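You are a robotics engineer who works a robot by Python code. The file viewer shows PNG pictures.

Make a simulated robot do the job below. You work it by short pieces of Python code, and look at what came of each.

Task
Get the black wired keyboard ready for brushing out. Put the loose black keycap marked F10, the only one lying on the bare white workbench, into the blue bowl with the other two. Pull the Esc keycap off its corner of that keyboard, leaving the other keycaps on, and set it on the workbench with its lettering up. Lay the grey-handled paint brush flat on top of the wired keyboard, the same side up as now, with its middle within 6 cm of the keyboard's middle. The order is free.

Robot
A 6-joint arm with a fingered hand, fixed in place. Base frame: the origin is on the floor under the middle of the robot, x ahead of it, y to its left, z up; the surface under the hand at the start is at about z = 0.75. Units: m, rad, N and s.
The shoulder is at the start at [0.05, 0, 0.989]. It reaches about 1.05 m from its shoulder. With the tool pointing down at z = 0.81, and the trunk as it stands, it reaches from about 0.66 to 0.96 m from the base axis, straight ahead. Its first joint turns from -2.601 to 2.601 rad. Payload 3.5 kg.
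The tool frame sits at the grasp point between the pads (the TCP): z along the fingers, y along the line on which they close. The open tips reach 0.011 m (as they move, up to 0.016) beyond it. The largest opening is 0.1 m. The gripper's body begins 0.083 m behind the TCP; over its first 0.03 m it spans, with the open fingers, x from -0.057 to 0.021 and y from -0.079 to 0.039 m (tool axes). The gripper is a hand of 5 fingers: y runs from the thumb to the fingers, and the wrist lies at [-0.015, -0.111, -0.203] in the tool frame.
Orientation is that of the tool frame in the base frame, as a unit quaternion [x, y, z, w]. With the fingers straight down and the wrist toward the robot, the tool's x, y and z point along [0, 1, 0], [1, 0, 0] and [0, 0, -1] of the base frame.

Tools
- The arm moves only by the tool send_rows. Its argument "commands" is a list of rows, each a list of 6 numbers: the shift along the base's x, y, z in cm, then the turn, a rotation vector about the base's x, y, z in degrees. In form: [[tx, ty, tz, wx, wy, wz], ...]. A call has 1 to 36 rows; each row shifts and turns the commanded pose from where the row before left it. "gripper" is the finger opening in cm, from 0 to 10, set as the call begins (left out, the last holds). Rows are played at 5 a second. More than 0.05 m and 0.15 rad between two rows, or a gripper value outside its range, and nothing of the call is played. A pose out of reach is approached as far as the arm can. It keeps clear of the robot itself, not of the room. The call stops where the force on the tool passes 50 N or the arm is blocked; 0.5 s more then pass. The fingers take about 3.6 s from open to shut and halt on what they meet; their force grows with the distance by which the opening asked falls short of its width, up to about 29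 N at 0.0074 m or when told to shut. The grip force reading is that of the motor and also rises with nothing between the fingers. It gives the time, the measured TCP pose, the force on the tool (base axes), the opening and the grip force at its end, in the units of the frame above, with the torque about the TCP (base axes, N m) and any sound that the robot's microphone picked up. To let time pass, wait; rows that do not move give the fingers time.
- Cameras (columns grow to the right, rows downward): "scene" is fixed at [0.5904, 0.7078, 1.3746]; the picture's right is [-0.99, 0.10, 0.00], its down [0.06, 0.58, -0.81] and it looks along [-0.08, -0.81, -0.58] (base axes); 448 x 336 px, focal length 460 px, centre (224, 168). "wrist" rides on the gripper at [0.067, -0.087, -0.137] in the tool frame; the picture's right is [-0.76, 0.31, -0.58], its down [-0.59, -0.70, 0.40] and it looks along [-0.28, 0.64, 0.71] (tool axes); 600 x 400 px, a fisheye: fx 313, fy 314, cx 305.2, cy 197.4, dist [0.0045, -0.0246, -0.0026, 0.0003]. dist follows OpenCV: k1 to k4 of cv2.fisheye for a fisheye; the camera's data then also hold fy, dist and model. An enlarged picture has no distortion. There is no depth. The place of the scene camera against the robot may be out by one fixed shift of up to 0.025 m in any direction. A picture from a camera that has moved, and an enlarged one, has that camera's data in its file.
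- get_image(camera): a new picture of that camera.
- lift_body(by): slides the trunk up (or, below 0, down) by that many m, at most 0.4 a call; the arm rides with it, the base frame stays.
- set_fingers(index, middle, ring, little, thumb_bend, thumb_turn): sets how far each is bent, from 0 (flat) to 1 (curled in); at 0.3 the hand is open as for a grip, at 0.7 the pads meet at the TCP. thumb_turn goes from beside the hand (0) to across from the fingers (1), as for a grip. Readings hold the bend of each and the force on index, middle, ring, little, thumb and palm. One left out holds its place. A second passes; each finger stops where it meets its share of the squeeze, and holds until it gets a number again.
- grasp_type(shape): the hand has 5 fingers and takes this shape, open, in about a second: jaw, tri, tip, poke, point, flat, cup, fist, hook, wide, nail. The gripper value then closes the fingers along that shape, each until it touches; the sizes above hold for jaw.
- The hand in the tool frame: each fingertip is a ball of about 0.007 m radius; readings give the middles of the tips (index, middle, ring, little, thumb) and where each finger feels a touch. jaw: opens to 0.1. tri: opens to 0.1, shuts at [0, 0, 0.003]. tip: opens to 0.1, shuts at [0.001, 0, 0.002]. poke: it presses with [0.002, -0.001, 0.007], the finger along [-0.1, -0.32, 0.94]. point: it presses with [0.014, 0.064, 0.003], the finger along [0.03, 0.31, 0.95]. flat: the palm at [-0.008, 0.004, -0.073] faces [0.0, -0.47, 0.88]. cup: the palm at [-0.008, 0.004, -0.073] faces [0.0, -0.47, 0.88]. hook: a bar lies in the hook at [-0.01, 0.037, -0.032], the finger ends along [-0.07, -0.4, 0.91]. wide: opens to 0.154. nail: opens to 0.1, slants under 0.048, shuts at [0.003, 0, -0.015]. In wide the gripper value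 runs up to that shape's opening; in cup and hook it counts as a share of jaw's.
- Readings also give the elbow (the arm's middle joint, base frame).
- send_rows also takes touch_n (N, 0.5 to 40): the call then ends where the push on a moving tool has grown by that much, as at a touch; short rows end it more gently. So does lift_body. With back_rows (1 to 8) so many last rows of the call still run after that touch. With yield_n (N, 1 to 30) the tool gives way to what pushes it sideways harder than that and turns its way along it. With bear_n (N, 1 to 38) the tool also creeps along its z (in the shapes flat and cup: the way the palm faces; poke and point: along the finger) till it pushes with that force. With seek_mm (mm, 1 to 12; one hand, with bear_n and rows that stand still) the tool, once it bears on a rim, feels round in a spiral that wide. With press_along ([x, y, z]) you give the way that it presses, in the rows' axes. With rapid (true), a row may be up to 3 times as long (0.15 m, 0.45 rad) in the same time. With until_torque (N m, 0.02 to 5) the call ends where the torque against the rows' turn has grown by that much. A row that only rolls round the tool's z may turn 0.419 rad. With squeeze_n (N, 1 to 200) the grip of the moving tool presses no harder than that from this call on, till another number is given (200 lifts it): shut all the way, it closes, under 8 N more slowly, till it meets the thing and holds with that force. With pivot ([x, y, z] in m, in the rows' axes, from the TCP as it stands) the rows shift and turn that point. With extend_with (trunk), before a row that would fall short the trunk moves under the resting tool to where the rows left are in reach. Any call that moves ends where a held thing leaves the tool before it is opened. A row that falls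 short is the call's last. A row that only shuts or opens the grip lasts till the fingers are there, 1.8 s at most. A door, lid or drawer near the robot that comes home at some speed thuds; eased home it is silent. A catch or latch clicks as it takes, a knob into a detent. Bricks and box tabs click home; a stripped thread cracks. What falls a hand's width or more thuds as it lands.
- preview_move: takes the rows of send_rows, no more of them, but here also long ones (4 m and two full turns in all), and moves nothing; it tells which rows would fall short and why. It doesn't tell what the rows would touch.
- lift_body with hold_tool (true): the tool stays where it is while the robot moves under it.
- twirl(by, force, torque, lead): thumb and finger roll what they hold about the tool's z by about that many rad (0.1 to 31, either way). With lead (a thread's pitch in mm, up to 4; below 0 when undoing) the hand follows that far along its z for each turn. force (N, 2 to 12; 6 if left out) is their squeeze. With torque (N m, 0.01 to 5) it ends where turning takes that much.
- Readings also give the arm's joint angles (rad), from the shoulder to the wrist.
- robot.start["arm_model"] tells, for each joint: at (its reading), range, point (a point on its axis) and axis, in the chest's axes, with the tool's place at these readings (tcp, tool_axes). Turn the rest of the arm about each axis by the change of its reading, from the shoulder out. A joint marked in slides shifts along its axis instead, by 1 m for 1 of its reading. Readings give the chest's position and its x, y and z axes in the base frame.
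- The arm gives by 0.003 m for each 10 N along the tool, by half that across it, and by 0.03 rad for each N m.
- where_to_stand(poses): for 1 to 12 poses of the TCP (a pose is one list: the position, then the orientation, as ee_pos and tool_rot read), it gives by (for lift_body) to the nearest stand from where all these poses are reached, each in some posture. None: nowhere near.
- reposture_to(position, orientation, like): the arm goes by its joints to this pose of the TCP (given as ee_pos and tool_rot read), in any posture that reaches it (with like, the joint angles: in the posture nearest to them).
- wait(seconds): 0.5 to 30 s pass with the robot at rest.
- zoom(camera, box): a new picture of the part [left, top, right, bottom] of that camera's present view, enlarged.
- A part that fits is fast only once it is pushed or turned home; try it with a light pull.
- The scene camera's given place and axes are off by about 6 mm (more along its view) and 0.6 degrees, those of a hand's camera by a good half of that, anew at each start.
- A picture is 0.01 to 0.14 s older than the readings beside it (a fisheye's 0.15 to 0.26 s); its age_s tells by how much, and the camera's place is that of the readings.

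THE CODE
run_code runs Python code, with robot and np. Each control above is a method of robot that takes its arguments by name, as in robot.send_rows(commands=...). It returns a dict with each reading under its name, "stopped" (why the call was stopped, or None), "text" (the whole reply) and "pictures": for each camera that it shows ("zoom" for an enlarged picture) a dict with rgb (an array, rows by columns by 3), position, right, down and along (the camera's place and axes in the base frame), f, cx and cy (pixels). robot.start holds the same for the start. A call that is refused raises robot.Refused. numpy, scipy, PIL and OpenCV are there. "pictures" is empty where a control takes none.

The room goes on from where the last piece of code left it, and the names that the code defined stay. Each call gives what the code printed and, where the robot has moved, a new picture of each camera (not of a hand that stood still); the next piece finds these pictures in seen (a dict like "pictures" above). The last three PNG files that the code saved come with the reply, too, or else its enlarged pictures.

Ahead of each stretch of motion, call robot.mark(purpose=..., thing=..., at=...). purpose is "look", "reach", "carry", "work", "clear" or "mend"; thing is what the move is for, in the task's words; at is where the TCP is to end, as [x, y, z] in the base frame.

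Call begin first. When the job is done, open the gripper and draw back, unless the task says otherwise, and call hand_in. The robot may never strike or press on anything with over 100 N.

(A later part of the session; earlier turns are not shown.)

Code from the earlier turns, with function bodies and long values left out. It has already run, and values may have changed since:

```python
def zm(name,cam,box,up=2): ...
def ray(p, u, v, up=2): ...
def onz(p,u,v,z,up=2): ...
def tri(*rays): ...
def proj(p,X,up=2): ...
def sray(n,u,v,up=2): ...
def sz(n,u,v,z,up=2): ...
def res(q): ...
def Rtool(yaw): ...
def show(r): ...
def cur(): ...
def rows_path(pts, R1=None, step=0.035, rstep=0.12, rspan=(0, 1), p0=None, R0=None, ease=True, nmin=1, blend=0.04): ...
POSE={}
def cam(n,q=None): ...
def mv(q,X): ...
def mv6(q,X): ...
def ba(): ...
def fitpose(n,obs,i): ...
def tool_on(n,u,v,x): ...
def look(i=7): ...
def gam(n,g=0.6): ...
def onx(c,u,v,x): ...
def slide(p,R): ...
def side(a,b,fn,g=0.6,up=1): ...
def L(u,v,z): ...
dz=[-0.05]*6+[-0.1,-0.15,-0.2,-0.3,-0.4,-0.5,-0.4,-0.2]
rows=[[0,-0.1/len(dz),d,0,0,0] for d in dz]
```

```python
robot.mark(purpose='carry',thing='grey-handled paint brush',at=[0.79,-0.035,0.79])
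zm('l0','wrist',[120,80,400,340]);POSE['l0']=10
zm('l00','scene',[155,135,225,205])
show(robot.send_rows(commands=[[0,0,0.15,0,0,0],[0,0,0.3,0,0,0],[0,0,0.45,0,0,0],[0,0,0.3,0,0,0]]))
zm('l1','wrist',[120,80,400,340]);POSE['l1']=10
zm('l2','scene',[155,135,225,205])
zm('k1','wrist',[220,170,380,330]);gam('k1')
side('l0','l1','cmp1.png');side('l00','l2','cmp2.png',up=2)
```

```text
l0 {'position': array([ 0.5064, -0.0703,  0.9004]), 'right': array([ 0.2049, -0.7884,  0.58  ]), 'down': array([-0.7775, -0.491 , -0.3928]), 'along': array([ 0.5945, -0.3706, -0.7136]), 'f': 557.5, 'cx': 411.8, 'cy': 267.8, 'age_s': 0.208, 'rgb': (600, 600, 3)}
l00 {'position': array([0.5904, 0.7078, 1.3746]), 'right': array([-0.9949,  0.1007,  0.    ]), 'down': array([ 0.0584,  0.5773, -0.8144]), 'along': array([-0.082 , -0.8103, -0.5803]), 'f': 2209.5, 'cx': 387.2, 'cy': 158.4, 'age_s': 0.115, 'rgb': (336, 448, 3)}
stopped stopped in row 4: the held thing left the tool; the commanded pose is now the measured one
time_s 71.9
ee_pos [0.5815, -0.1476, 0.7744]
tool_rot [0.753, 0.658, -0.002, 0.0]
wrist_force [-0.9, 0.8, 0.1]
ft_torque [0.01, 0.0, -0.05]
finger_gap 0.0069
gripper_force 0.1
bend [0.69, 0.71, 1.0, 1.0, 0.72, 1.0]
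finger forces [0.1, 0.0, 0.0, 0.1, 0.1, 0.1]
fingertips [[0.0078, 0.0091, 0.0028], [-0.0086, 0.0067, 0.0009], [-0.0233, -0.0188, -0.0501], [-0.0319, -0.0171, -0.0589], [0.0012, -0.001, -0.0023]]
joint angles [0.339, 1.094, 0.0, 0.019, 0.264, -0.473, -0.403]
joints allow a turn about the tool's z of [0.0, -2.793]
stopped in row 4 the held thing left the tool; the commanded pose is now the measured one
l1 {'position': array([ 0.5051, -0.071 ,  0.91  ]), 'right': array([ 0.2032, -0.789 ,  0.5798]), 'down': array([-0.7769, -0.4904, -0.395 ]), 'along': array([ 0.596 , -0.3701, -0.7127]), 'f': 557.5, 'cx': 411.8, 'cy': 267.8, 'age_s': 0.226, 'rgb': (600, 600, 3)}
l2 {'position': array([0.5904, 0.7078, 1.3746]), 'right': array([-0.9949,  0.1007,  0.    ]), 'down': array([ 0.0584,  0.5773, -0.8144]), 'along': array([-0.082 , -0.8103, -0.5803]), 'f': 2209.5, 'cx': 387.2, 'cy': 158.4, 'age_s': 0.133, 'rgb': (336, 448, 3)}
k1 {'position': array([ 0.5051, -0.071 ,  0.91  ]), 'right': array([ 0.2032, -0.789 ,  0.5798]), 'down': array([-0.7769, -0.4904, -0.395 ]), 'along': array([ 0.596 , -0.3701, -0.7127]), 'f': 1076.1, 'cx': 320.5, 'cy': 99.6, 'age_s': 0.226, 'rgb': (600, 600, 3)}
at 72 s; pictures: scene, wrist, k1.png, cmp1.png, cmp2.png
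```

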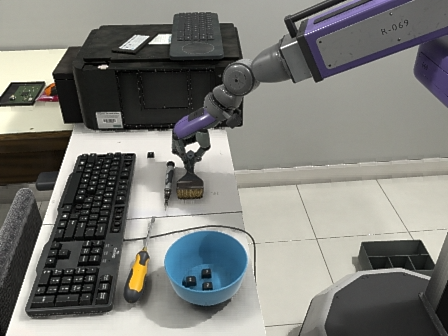

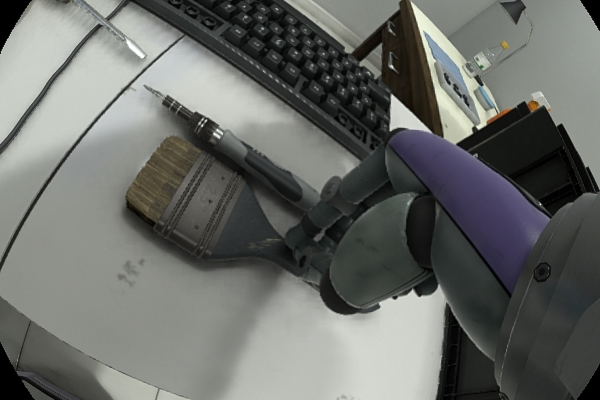

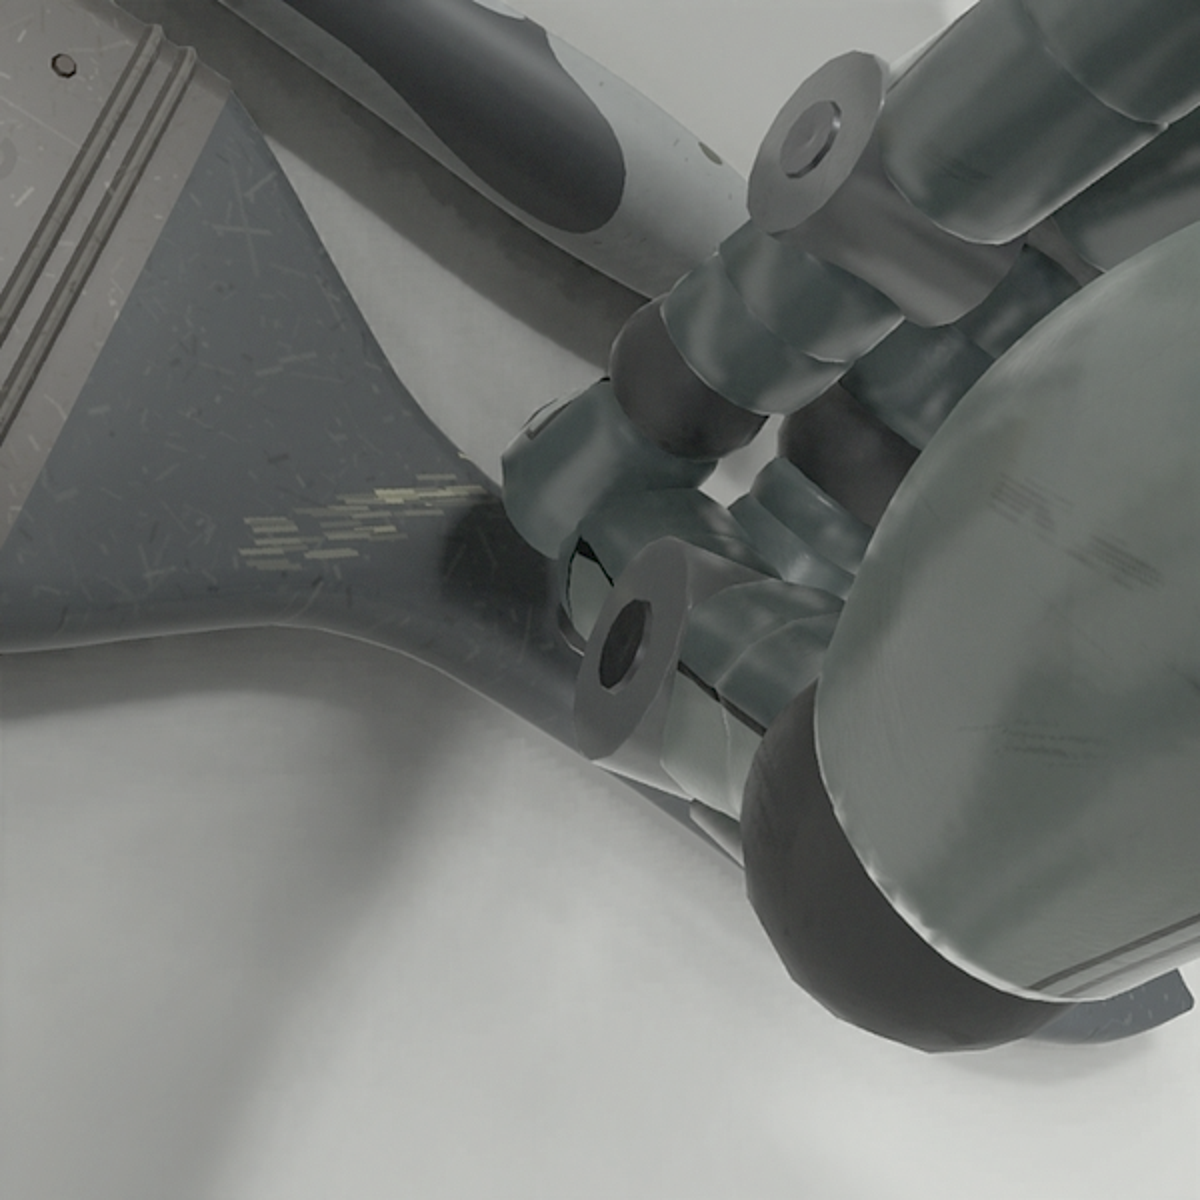

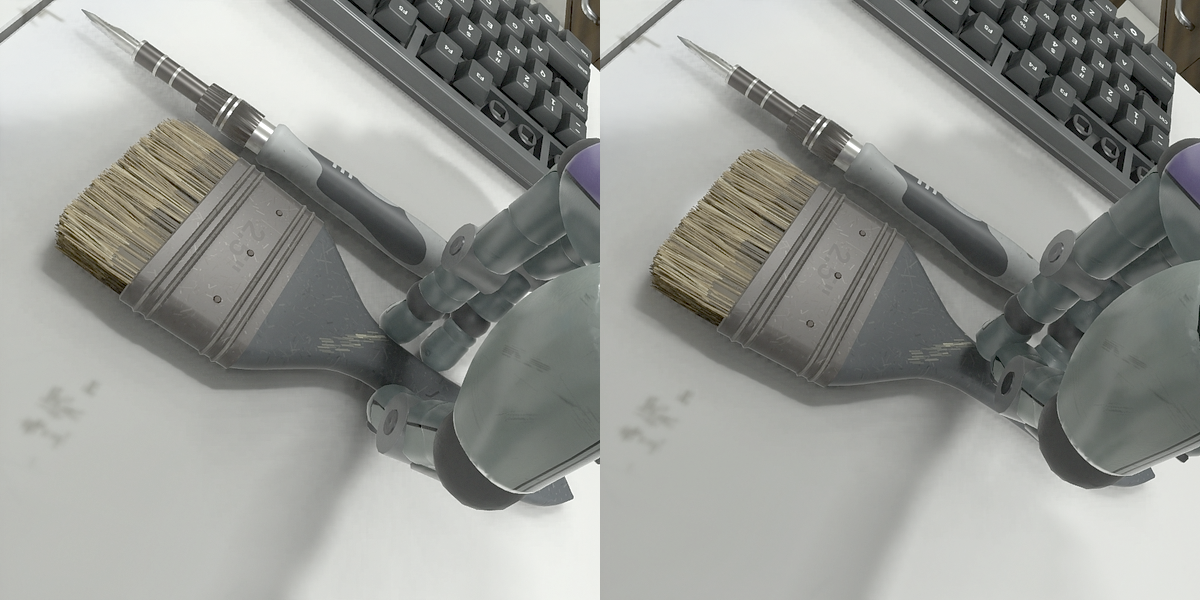

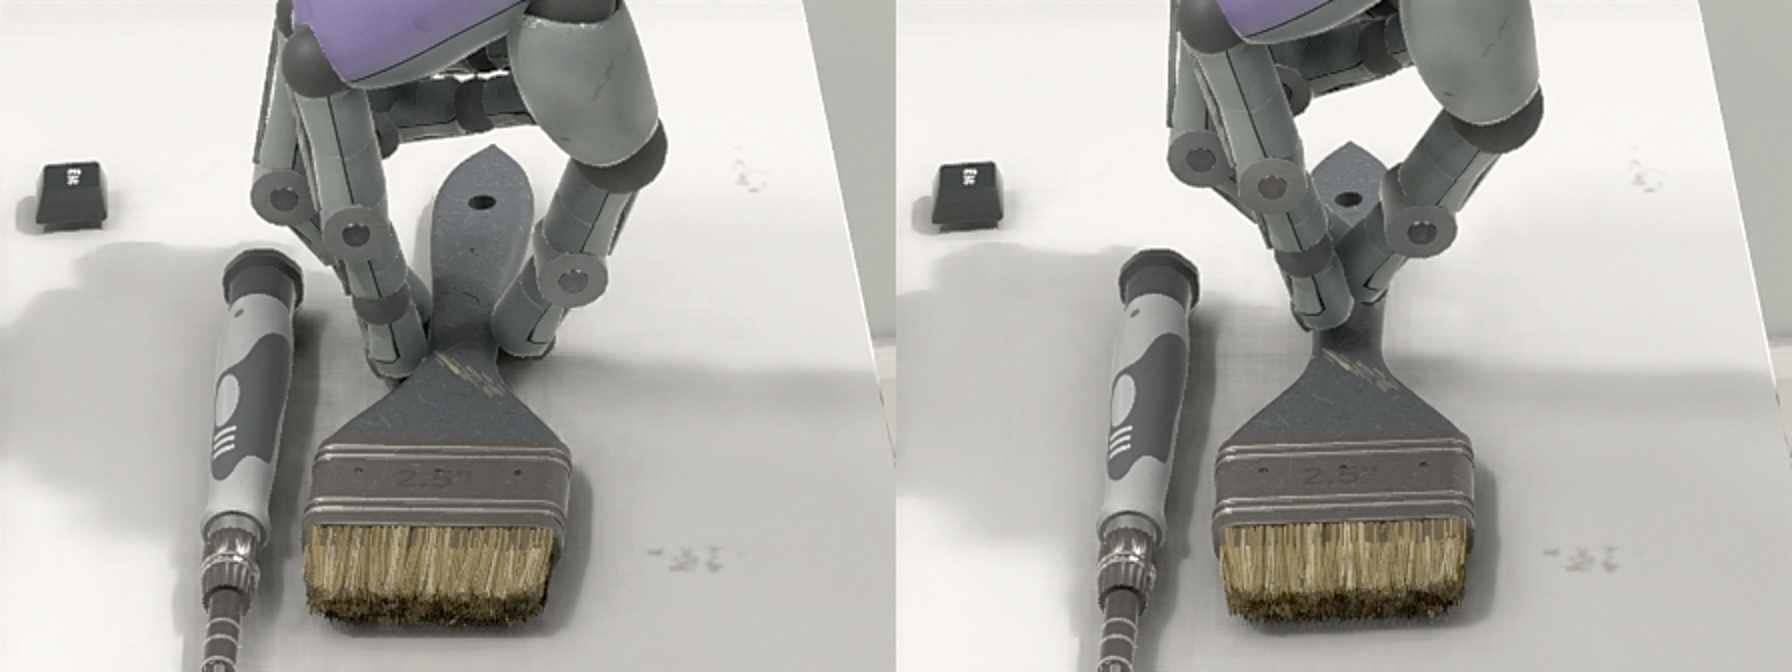

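```python
c=cam('l2')
n1,n2,n3=L(1263,470,0.7637),L(1343,467,0.7637),L(1423,464,0.7637);tip=L(1351,141,0.7565)
print(n1,n2,n3,tip)
ax=n2-tip;hd=np.degrees(np.arctan2(ax[1],ax[0]));print(hd, np.degrees(np.arctan2((n1-n3)[1],(n1-n3)[0])))
print('ferrule rear/front',L(1345,436,0.7637),L(1345,522,0.7637))
print('ferrule sides',L(1217,490,0.7565),L(1474,490,0.7565))
for u,v in [(1176,430),(1168,460),(1164,490),(1168,515),(1160,545)]: print('driver edge',L(u,v,0.758))
zm('n1','scene',[162,175,206,208]);gam('n1')
zm('n2','wrist',[110,110,290,290]);POSE['n2']=10;gam('n2')
```

```text
[ 0.606  -0.0885  0.7637] [ 0.588  -0.0876  0.7637] [ 0.5701 -0.0867  0.7637] [ 0.5797 -0.2331  0.7565]
86.71075977730088 -2.84223144439413
ferrule rear/front [ 0.5871 -0.0992  0.7637] [ 0.5885 -0.0674  0.7637]
ferrule sides [ 0.6166 -0.0917  0.7565] [ 0.5589 -0.0852  0.7565]
driver edge [ 0.6254 -0.1134  0.758 ]
driver edge [ 0.6274 -0.1022  0.758 ]
driver edge [ 0.6285 -0.091   0.758 ]
driver edge [ 0.6277 -0.0817  0.758 ]
driver edge [ 0.6296 -0.071   0.758 ]
n1 {'position': array([0.5904, 0.7078, 1.3746]), 'right': array([-0.9949,  0.1007,  0.    ]), 'down': array([ 0.0584,  0.5773, -0.8144]), 'along': array([-0.082 , -0.8103, -0.5803]), 'f': 4686.9, 'cx': 631.3, 'cy': -71.3, 'age_s': 0.133, 'rgb': (336, 448, 3)}
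n2 {'position': array([ 0.5051, -0.071 ,  0.91  ]), 'right': array([ 0.2032, -0.789 ,  0.5798]), 'down': array([-0.7769, -0.4904, -0.395 ]), 'along': array([ 0.596 , -0.3701, -0.7127]), 'f': 855.9, 'cx': 641.5, 'cy': 290.6, 'age_s': 0.226, 'rgb': (600, 600, 3)}
at 72 s; pictures: n1.png, n2.png
```

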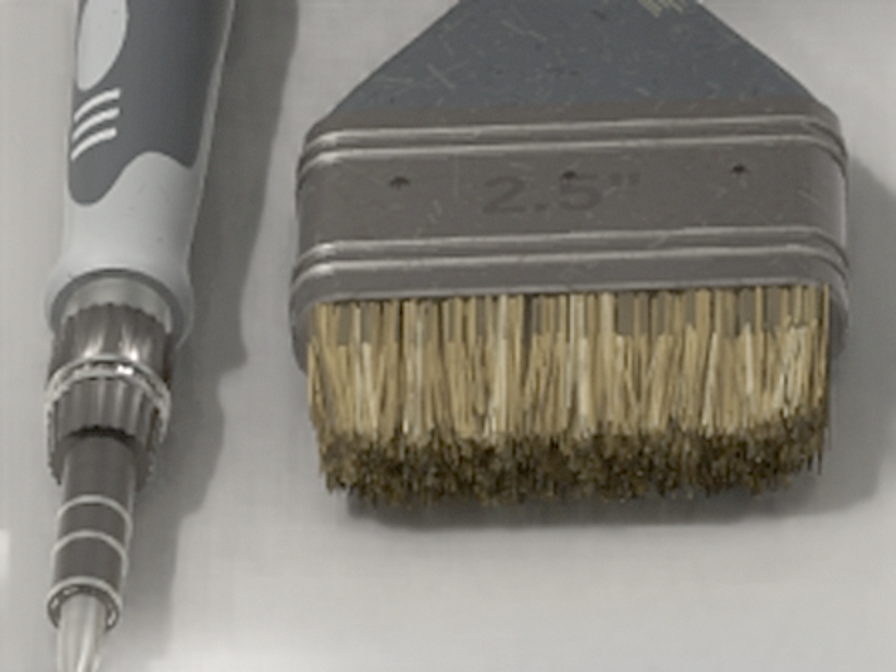

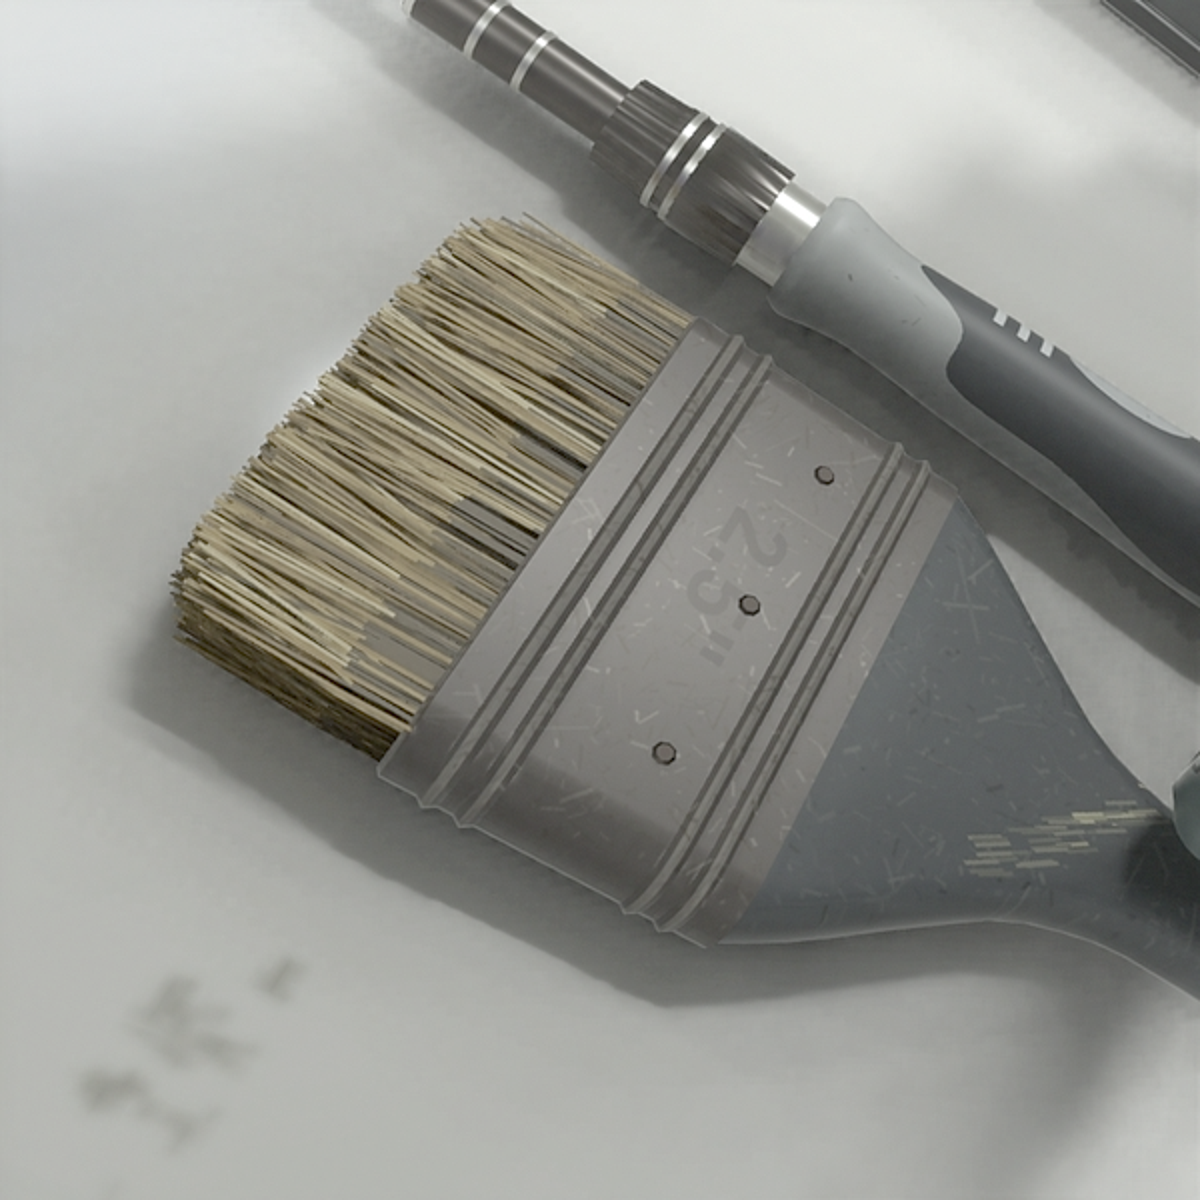

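```python
Rb=Rtool(-3.0)
robot.mark(purpose='mend',thing='grey-handled paint brush',at=[0.576,-0.086,0.7635])
p,R=cur()
rows=rows_path([[0.582,-0.142,0.7815],[0.582,-0.086,0.7815]],Rb,step=0.009,blend=0.01,nmin=11)
pv=robot.preview_move(commands=rows)['text'];print(len(rows),pv)
r2=rows+[[0,0,-1.1,0,0,0],[-0.9,0,-0.05,0,0,0],[0.2,0,-0.65,0,0,0]]
print(robot.preview_move(commands=r2)['text'])
if pv.startswith('every'):
    show(robot.send_rows(commands=rows,gripper=6.3))
    zm('o1','wrist',[200,140,400,360]);POSE['o1']=10;gam('o1')
    zm('o2','scene',[155,158,221,208]);gam('o2')
```

```text
11 every row is in reach
fingertips at the last pose, as now bent (base frame): [[0.593, -0.079, 0.778], [0.59, -0.096, 0.778], [0.563, -0.108, 0.824], [0.563, -0.118, 0.833], [0.576, -0.086, 0.78]]
every row is in reach
fingertips at the last pose, as now bent (base frame): [[0.586, -0.079, 0.76], [0.583, -0.096, 0.76], [0.556, -0.108, 0.806], [0.556, -0.118, 0.815], [0.569, -0.086, 0.762]]
stopped None
time_s 74.6
ee_pos [0.5814, -0.0872, 0.7833]
tool_rot [0.727, 0.686, 0.002, -0.001]
wrist_force [-0.4, 0.6, -1.2]
ft_torque [0.01, -0.01, -0.02]
finger_gap 0.0614
gripper_force 0.1
bend [0.45, 0.45, 0.93, 0.96, 0.45, 1.0]
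finger forces [0.0, 0.0, 0.1, 0.0, 0.1, 0.1]
fingertips [[0.0086, 0.0379, 0.0047], [-0.0092, 0.0375, 0.0042], [-0.0243, -0.0163, -0.0395], [-0.0338, -0.0166, -0.049], [0.0003, -0.0394, 0.0031]]
joint angles [0.225, 1.094, 0.0, 0.003, 0.232, -0.464, -0.342]
joints allow a turn about the tool's z of [0.0, -2.793]
o1 {'position': array([ 0.4994, -0.0168,  0.9193]), 'right': array([ 0.2637, -0.7738,  0.5758]), 'down': array([-0.7343, -0.5482, -0.4005]), 'along': array([ 0.6256, -0.3172, -0.7128]), 'f': 760.4, 'cx': 315.4, 'cy': 145.9, 'age_s': 0.201, 'rgb': (600, 600, 3)}
o2 {'position': array([0.5904, 0.7078, 1.3746]), 'right': array([-0.9949,  0.1007,  0.    ]), 'down': array([ 0.0584,  0.5773, -0.8144]), 'along': array([-0.082 , -0.8103, -0.5803]), 'f': 3093.3, 'cx': 465.9, 'cy': 67.2, 'age_s': 0.108, 'rgb': (336, 448, 3)}
at 75 s; pictures: scene, wrist, o1.png, o2.png
```

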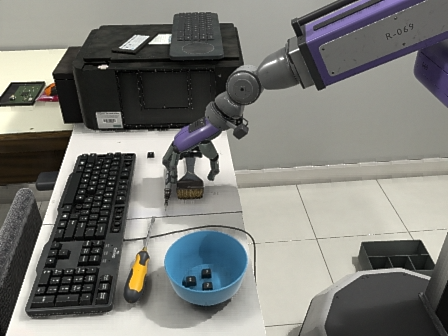

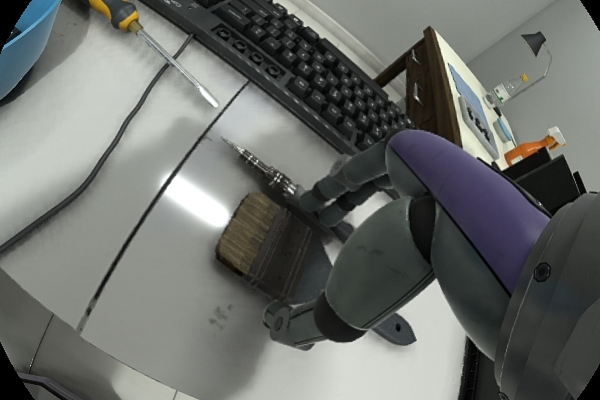

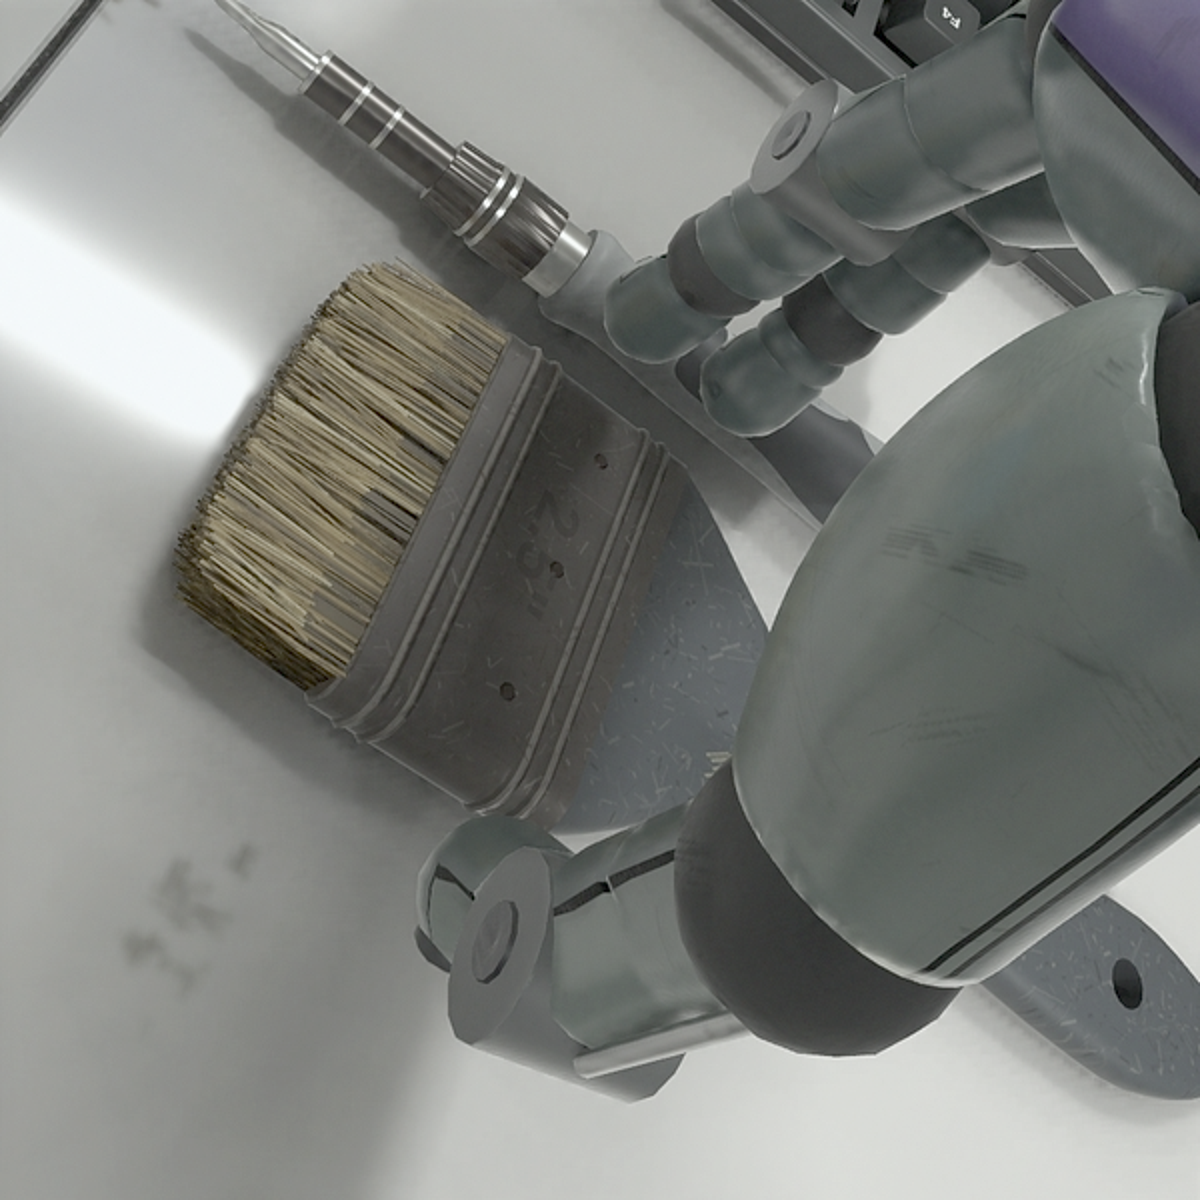

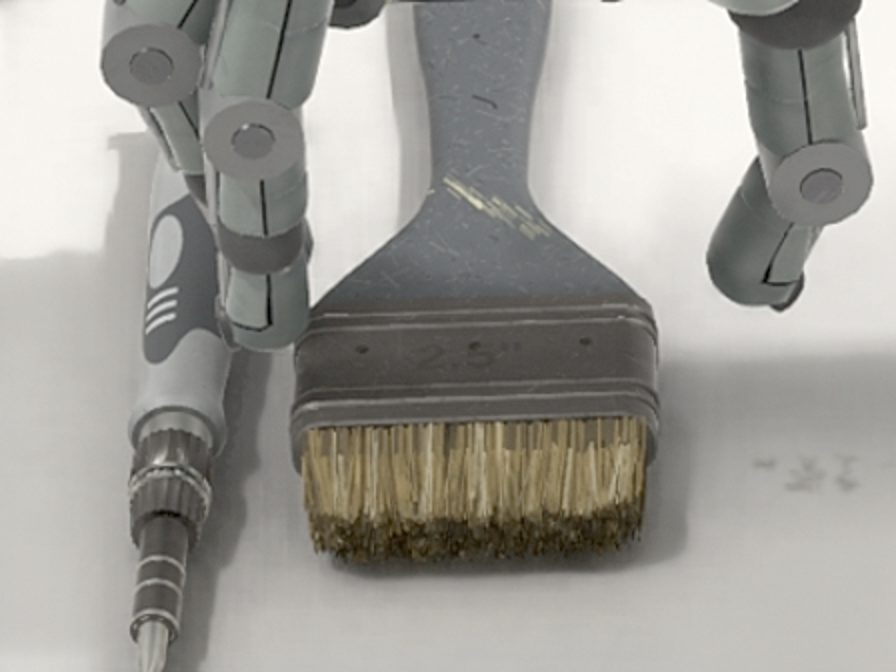

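```python
x,e=tri(ray(cam('o2'),268,310),ray(cam('o1'),655,310));print(x,e)
print(tri(ray(cam('o2'),474,346),ray(cam('o1'),556,569)))
xi=onz(cam('o2'),268,310,0.7785);print(xi)
dx=0.6203-xi[0];print(dx)
assert abs(dx)<0.003
robot.mark(purpose='reach',thing='grey-handled paint brush',at=[0.576,-0.086,0.7635])
rows=[[dx*60,0,-0.45,0,0,0],[dx*40,0,-0.45,0,0,0],[-0.08,0,-0.27,0,0,0],[-0.35,0.02,-0.08,0,0,0],[-0.3,0.02,-0.12,0,0,0],[-0.05,0,-0.2,0,0,0],[0.12,0,-0.15,0,0,0]]
show(robot.send_rows(commands=rows,touch_n=5))
zm('o1','wrist',[200,140,400,360]);POSE['o1']=10;gam('o1')
zm('o2','scene',[155,158,221,208]);gam('o2')
```

```text
[ 0.6207 -0.0811  0.7795] [array([ 0.0006, -0.0006,  0.0009]), array([-0.0006,  0.0006, -0.0009])]
(array([ 0.5885, -0.0871,  0.7646]), [array([ 0.0005, -0.0004,  0.0005]), array([-0.0005,  0.0004, -0.0005])])
[ 0.6201 -0.0807  0.7785]
0.0002195675854560486
stopped stopped in row 7: the force on the tool changed by as much as was asked; the commanded pose now lies on the row's line, as far along as the tool got
time_s 76.5
ee_pos [0.578, -0.0864, 0.7705]
tool_rot [0.727, 0.686, 0.004, 0.002]
wrist_force [0.0, -0.4, 0.9]
ft_torque [-0.01, 0.01, 0.02]
finger_gap 0.062
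gripper_force 0.0
bend [0.45, 0.45, 0.93, 0.96, 0.45, 1.0]
finger forces [0.0, 0.0, 0.0, 0.0, 0.0, 0.1]
fingertips [[0.009, 0.0389, 0.0036], [-0.0089, 0.0386, 0.004], [-0.0243, -0.0163, -0.0395], [-0.0338, -0.0166, -0.049], [0.0003, -0.0394, 0.0031]]
joint angles [0.23, 1.066, 0.0, 0.005, 0.257, -0.433, -0.37]
joints allow a turn about the tool's z of [0.0, -2.793]
stopped in row 7 the force on the tool changed by as much as was asked; the commanded pose now lies on the row's line, as far along as the tool got
o1 {'position': array([ 0.4937, -0.0164,  0.9082]), 'right': array([ 0.258 , -0.7735,  0.5789]), 'down': array([-0.7317, -0.5478, -0.4056]), 'along': array([ 0.6309, -0.319 , -0.7073]), 'f': 760.4, 'cx': 315.4, 'cy': 145.9, 'age_s': 0.214, 'rgb': (600, 600, 3)}
o2 {'position': array([0.5904, 0.7078, 1.3746]), 'right': array([-0.9949,  0.1007,  0.    ]), 'down': array([ 0.0584,  0.5773, -0.8144]), 'along': array([-0.082 , -0.8103, -0.5803]), 'f': 3093.3, 'cx': 465.9, 'cy': 67.2, 'age_s': 0.121, 'rgb': (336, 448, 3)}
at 76 s; pictures: scene, wrist, o1.png, o2.png
```

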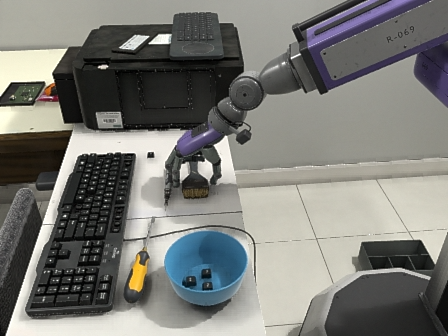

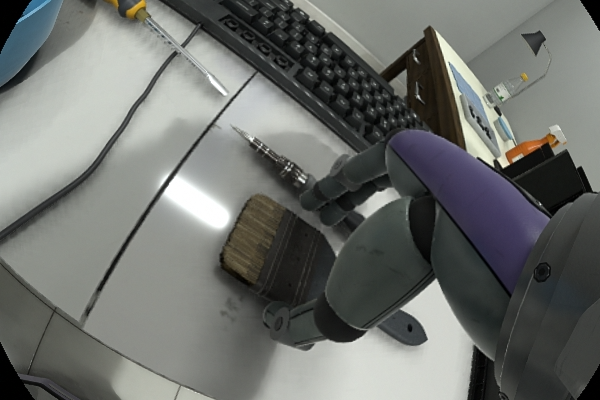

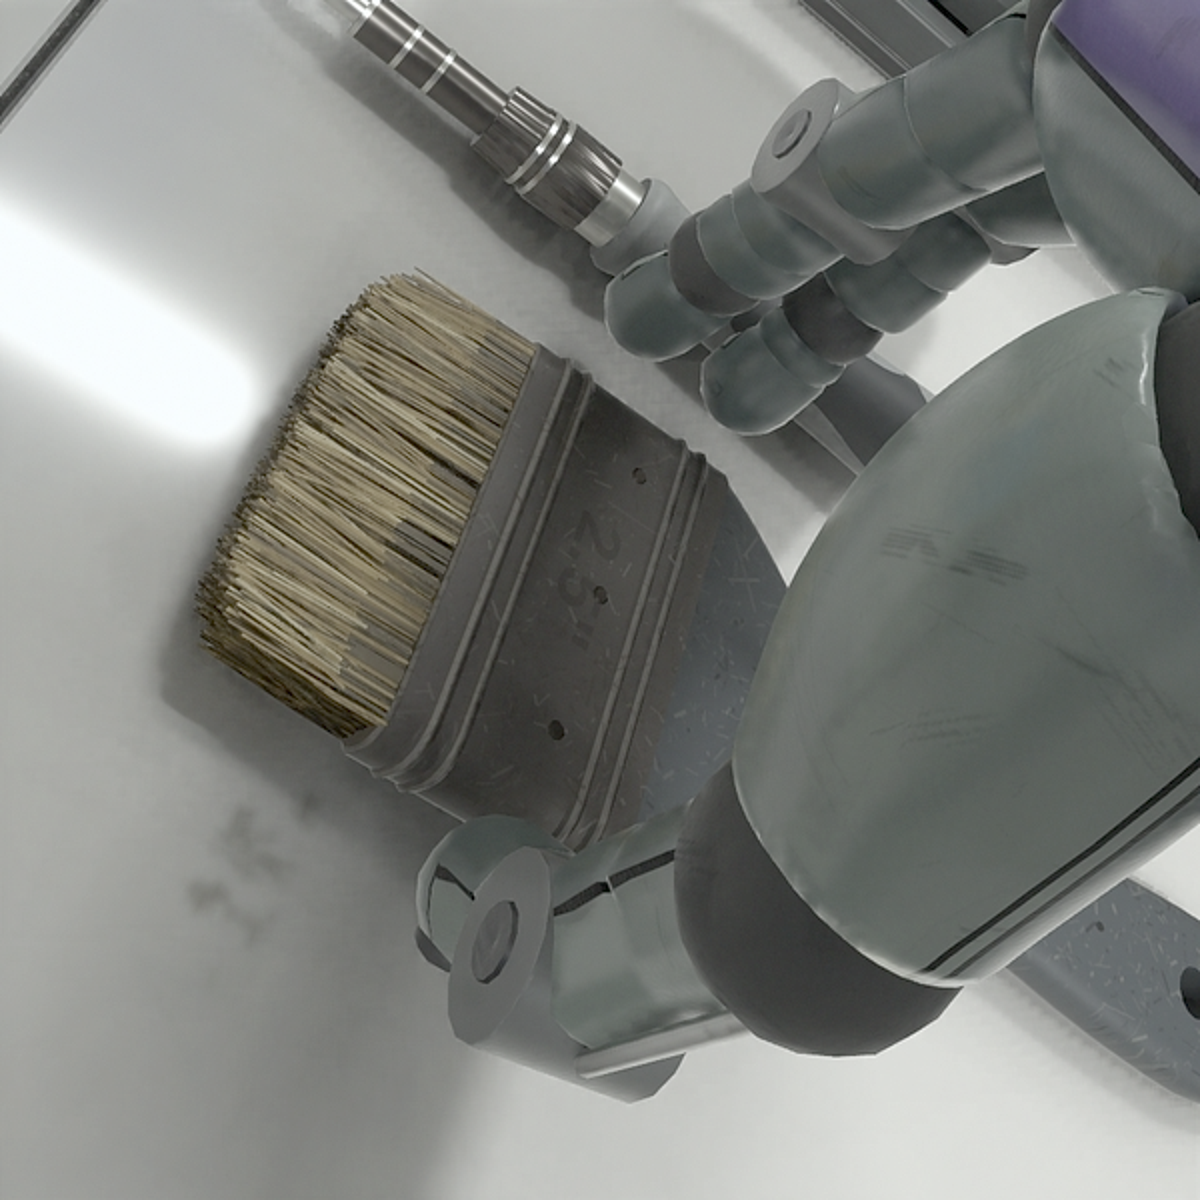

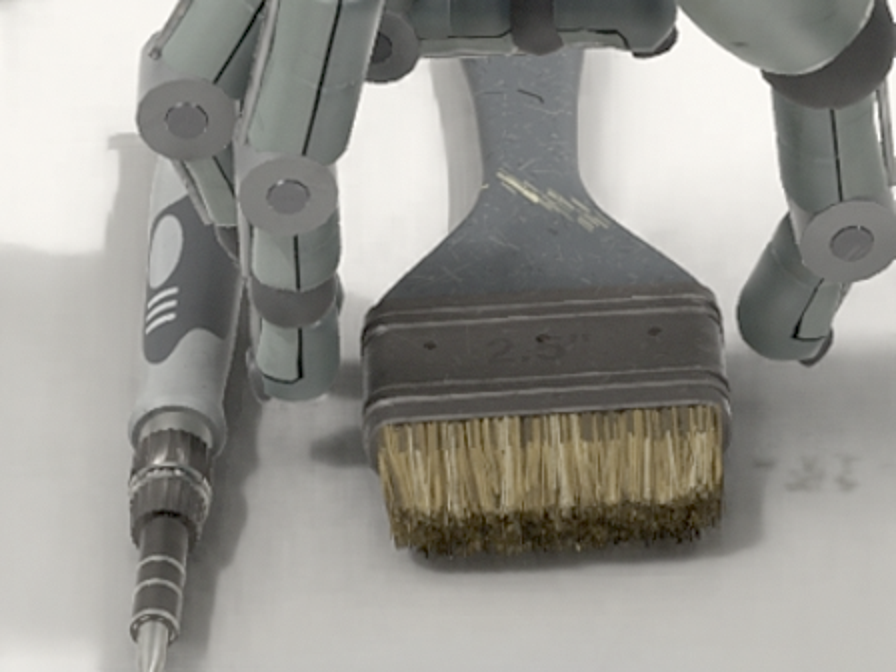

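```python
c=cam('o2');n1,n2,n3=[onz(c,u,v,0.7637) for u,v in [(430,344),(543,338),(654,331)]]
hd=np.degrees(np.arctan2((n1-n3)[1],(n1-n3)[0]));print(n2,hd)
xi=tri(ray(c,297,360),ray(cam('o1'),656,309))[0];xt=tri(ray(c,787,313),ray(cam('o1'),495,893))[0];print(xi,xt,tri(ray(c,543,338),ray(cam('o1'),600,595))[0])
p,R=cur()
rv=np.degrees((Rtool(hd)*R.inv()).as_rotvec());print(rv)
dxx=(n2[0]-((xi[0]-0.0065)+(xt[0]+0.0078))/2+0.0006)*100;print(dxx)
assert abs(dxx)<0.3
rows=[[dxx/2,0,-0.3]+list(rv/2),[dxx/2,0,-0.3]+list(rv/2),[0,0,-0.12,0,0,0],[0,0,-0.08,0,0,0],[0,0,-0.06,0,0,0],[0,0,-0.05,0,0,0],[0,0,-0.05,0,0,0]]
show(robot.send_rows(commands=rows,touch_n=3))
zm('o1','wrist',[200,140,400,360]);POSE['o1']=10;gam('o1')
zm('o2','scene',[158,158,224,208]);gam('o2')
```

```text
[ 0.5768 -0.0881  0.7637] -0.8885821988920541
[ 0.6168 -0.0814  0.769 ] [ 0.5387 -0.0851  0.7687] [ 0.5776 -0.0885  0.7645]
[-0.1584  0.4877  2.4355]
-0.09234536483749173
stopped None
time_s 78.0
ee_pos [0.5747, -0.0876, 0.7614]
tool_rot [0.713, 0.702, -0.001, -0.001]
wrist_force [0.0, -0.1, 2.2]
ft_torque [0.05, 0.02, -0.01]
finger_gap 0.062
gripper_force 0.1
bend [0.45, 0.45, 0.93, 0.96, 0.45, 0.99]
finger forces [0.0, 0.0, 0.0, 0.0, 1.1, 0.0]
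fingertips [[0.009, 0.0389, 0.0036], [-0.0089, 0.0386, 0.004], [-0.0243, -0.0163, -0.0395], [-0.0338, -0.0166, -0.049], [0.0003, -0.0394, 0.0031]]
joint angles [0.241, 1.054, 0.0, 0.01, 0.321, -0.443, -0.473]
touch [None, None, None, None, [0.004, -0.0413, 0.0112]]
joints allow a turn about the tool's z of [0.0, -2.793]
o1 {'position': array([ 0.4897, -0.0199,  0.8996]), 'right': array([ 0.298 , -0.7618,  0.5752]), 'down': array([-0.7118, -0.5789, -0.3978]), 'along': array([ 0.636 , -0.2908, -0.7147]), 'f': 760.4, 'cx': 315.4, 'cy': 145.9, 'age_s': 0.202, 'rgb': (600, 600, 3)}
o2 {'position': array([0.5904, 0.7078, 1.3746]), 'right': array([-0.9949,  0.1007,  0.    ]), 'down': array([ 0.0584,  0.5773, -0.8144]), 'along': array([-0.082 , -0.8103, -0.5803]), 'f': 3093.3, 'cx': 445.8, 'cy': 67.2, 'age_s': 0.109, 'rgb': (336, 448, 3)}
at 78 s; pictures: scene, wrist, o1.png, o2.png
```

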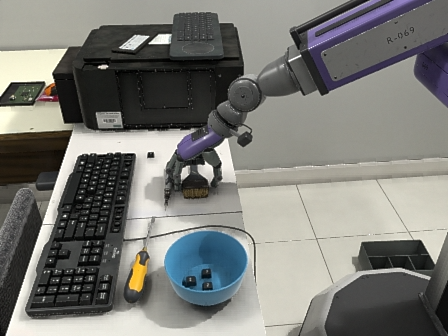

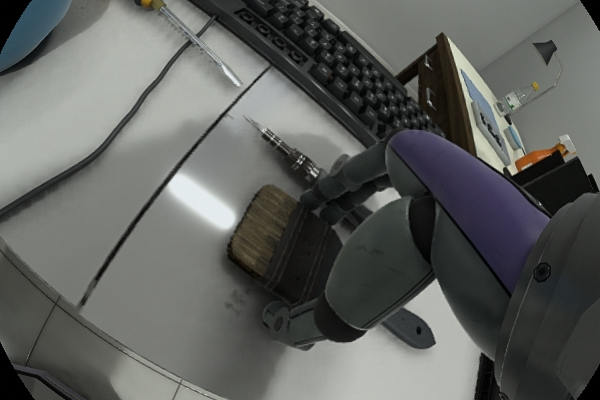

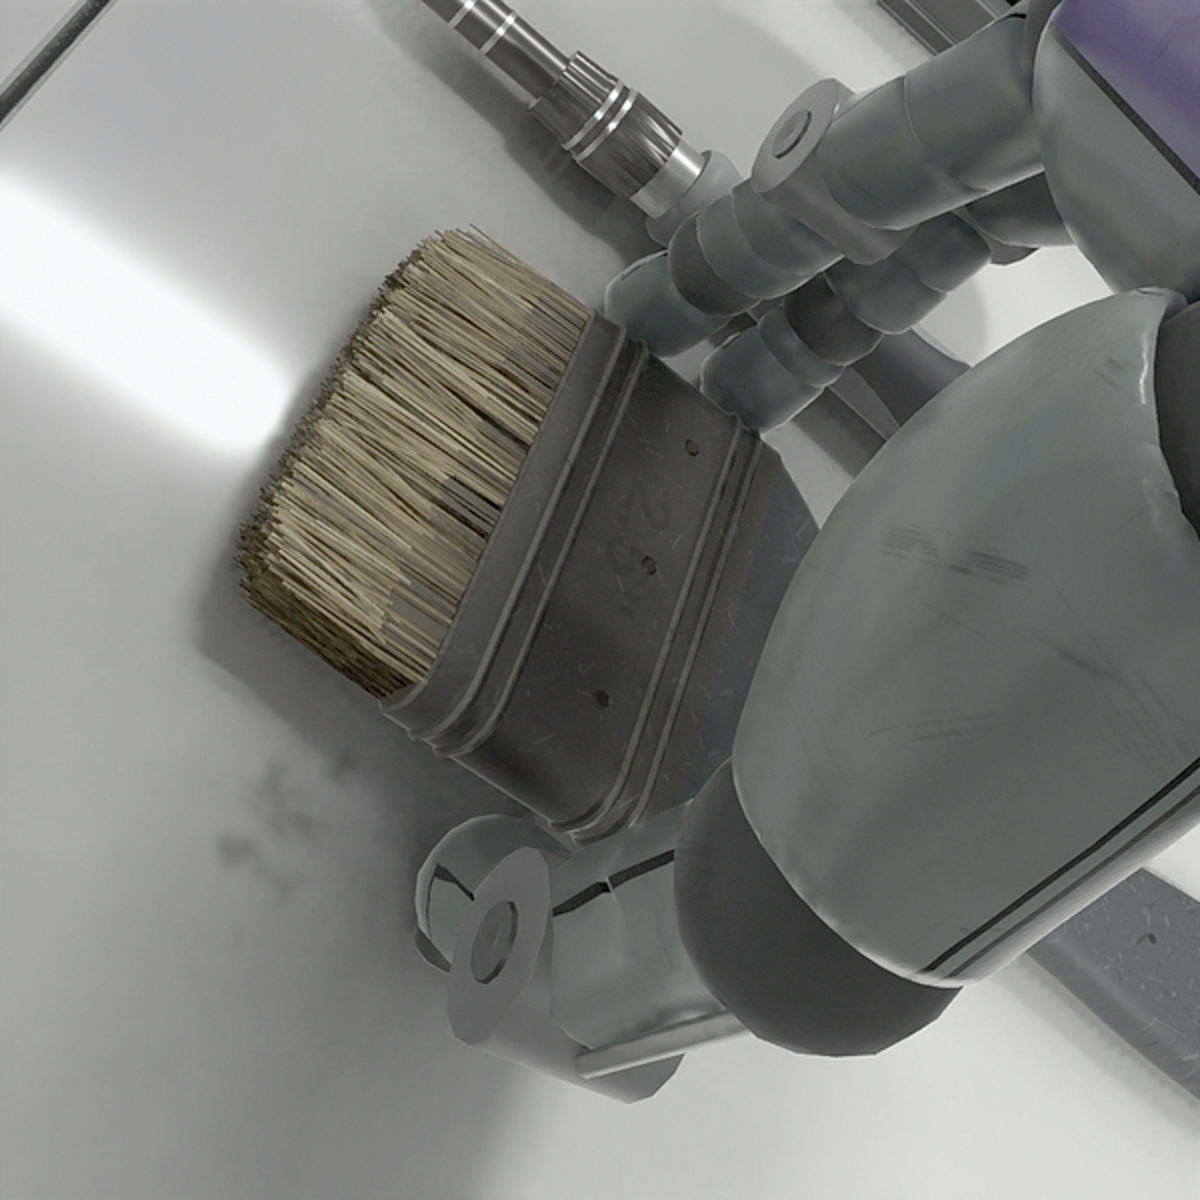

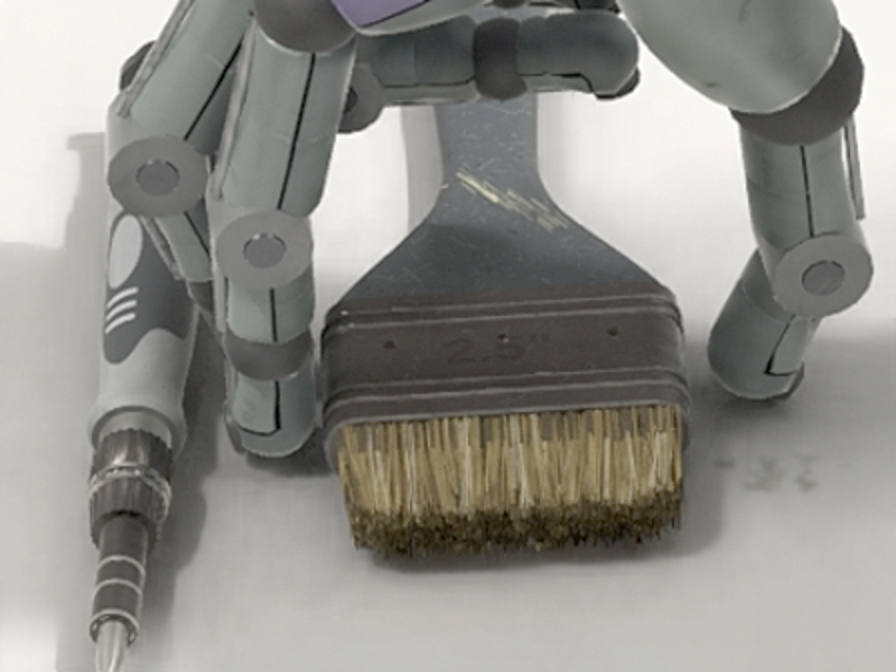

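```python
show(robot.send_rows(commands=[[0]*6],gripper=0,squeeze_n=16))
zm('o1','wrist',[200,140,400,360]);POSE['o1']=10;gam('o1')
zm('o2','scene',[158,158,224,208]);gam('o2')
lift=[[0.0,0,0.15,0,0,0],[0.08,0,0.3,0,0,0],[0.12,0,0.45,0,0,0],[0.1,0,0.3,0,0,0]]
print(robot.preview_move(commands=lift+[[0.3,0,0.9,0,0,0],[2,0,2,0,0,0]])['text'])
```

```text
stopped None
time_s 79.4
ee_pos [0.5745, -0.0876, 0.7615]
tool_rot [0.712, 0.702, -0.001, -0.001]
wrist_force [0.2, -0.2, 0.7]
ft_torque [0.01, 0.1, -0.01]
finger_gap 0.0518
gripper_force 16.3
bend [0.5, 0.5, 0.97, 1.0, 0.49, 1.0]
finger forces [9.1, 8.1, 0.0, 0.0, 18.8, 0.0]
fingertips [[0.0092, 0.0321, 0.0049], [-0.0081, 0.0335, 0.0039], [-0.0229, -0.0181, -0.0454], [-0.0312, -0.0169, -0.0557], [0.0, -0.0357, 0.0029]]
joint angles [0.241, 1.056, 0.0, 0.01, 0.319, -0.445, -0.473]
mean force [-0.6, -0.02, 1.07]
touch [[0.0095, 0.0274, 0.0038], [-0.0083, 0.0287, 0.0041], None, None, [0.0015, -0.0309, 0.0042]]
joints allow a turn about the tool's z of [0.0, -2.793]
o1 {'position': array([ 0.4897, -0.02  ,  0.8998]), 'right': array([ 0.2987, -0.7618,  0.5749]), 'down': array([-0.7123, -0.5789, -0.397 ]), 'along': array([ 0.6352, -0.2908, -0.7154]), 'f': 760.4, 'cx': 315.4, 'cy': 145.9, 'age_s': 0.223, 'rgb': (600, 600, 3)}
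o2 {'position': array([0.5904, 0.7078, 1.3746]), 'right': array([-0.9949,  0.1007,  0.    ]), 'down': array([ 0.0584,  0.5773, -0.8144]), 'along': array([-0.082 , -0.8103, -0.5803]), 'f': 3093.3, 'cx': 445.8, 'cy': 67.2, 'age_s': 0.13, 'rgb': (336, 448, 3)}
every row is in reach
fingertips at the last pose, as now bent (base frame): [[0.634, -0.079, 0.798], [0.635, -0.096, 0.798], [0.584, -0.11, 0.848], [0.585, -0.118, 0.858], [0.566, -0.087, 0.799]]
at 79 s; pictures: scene, wrist, o1.png, o2.png
```

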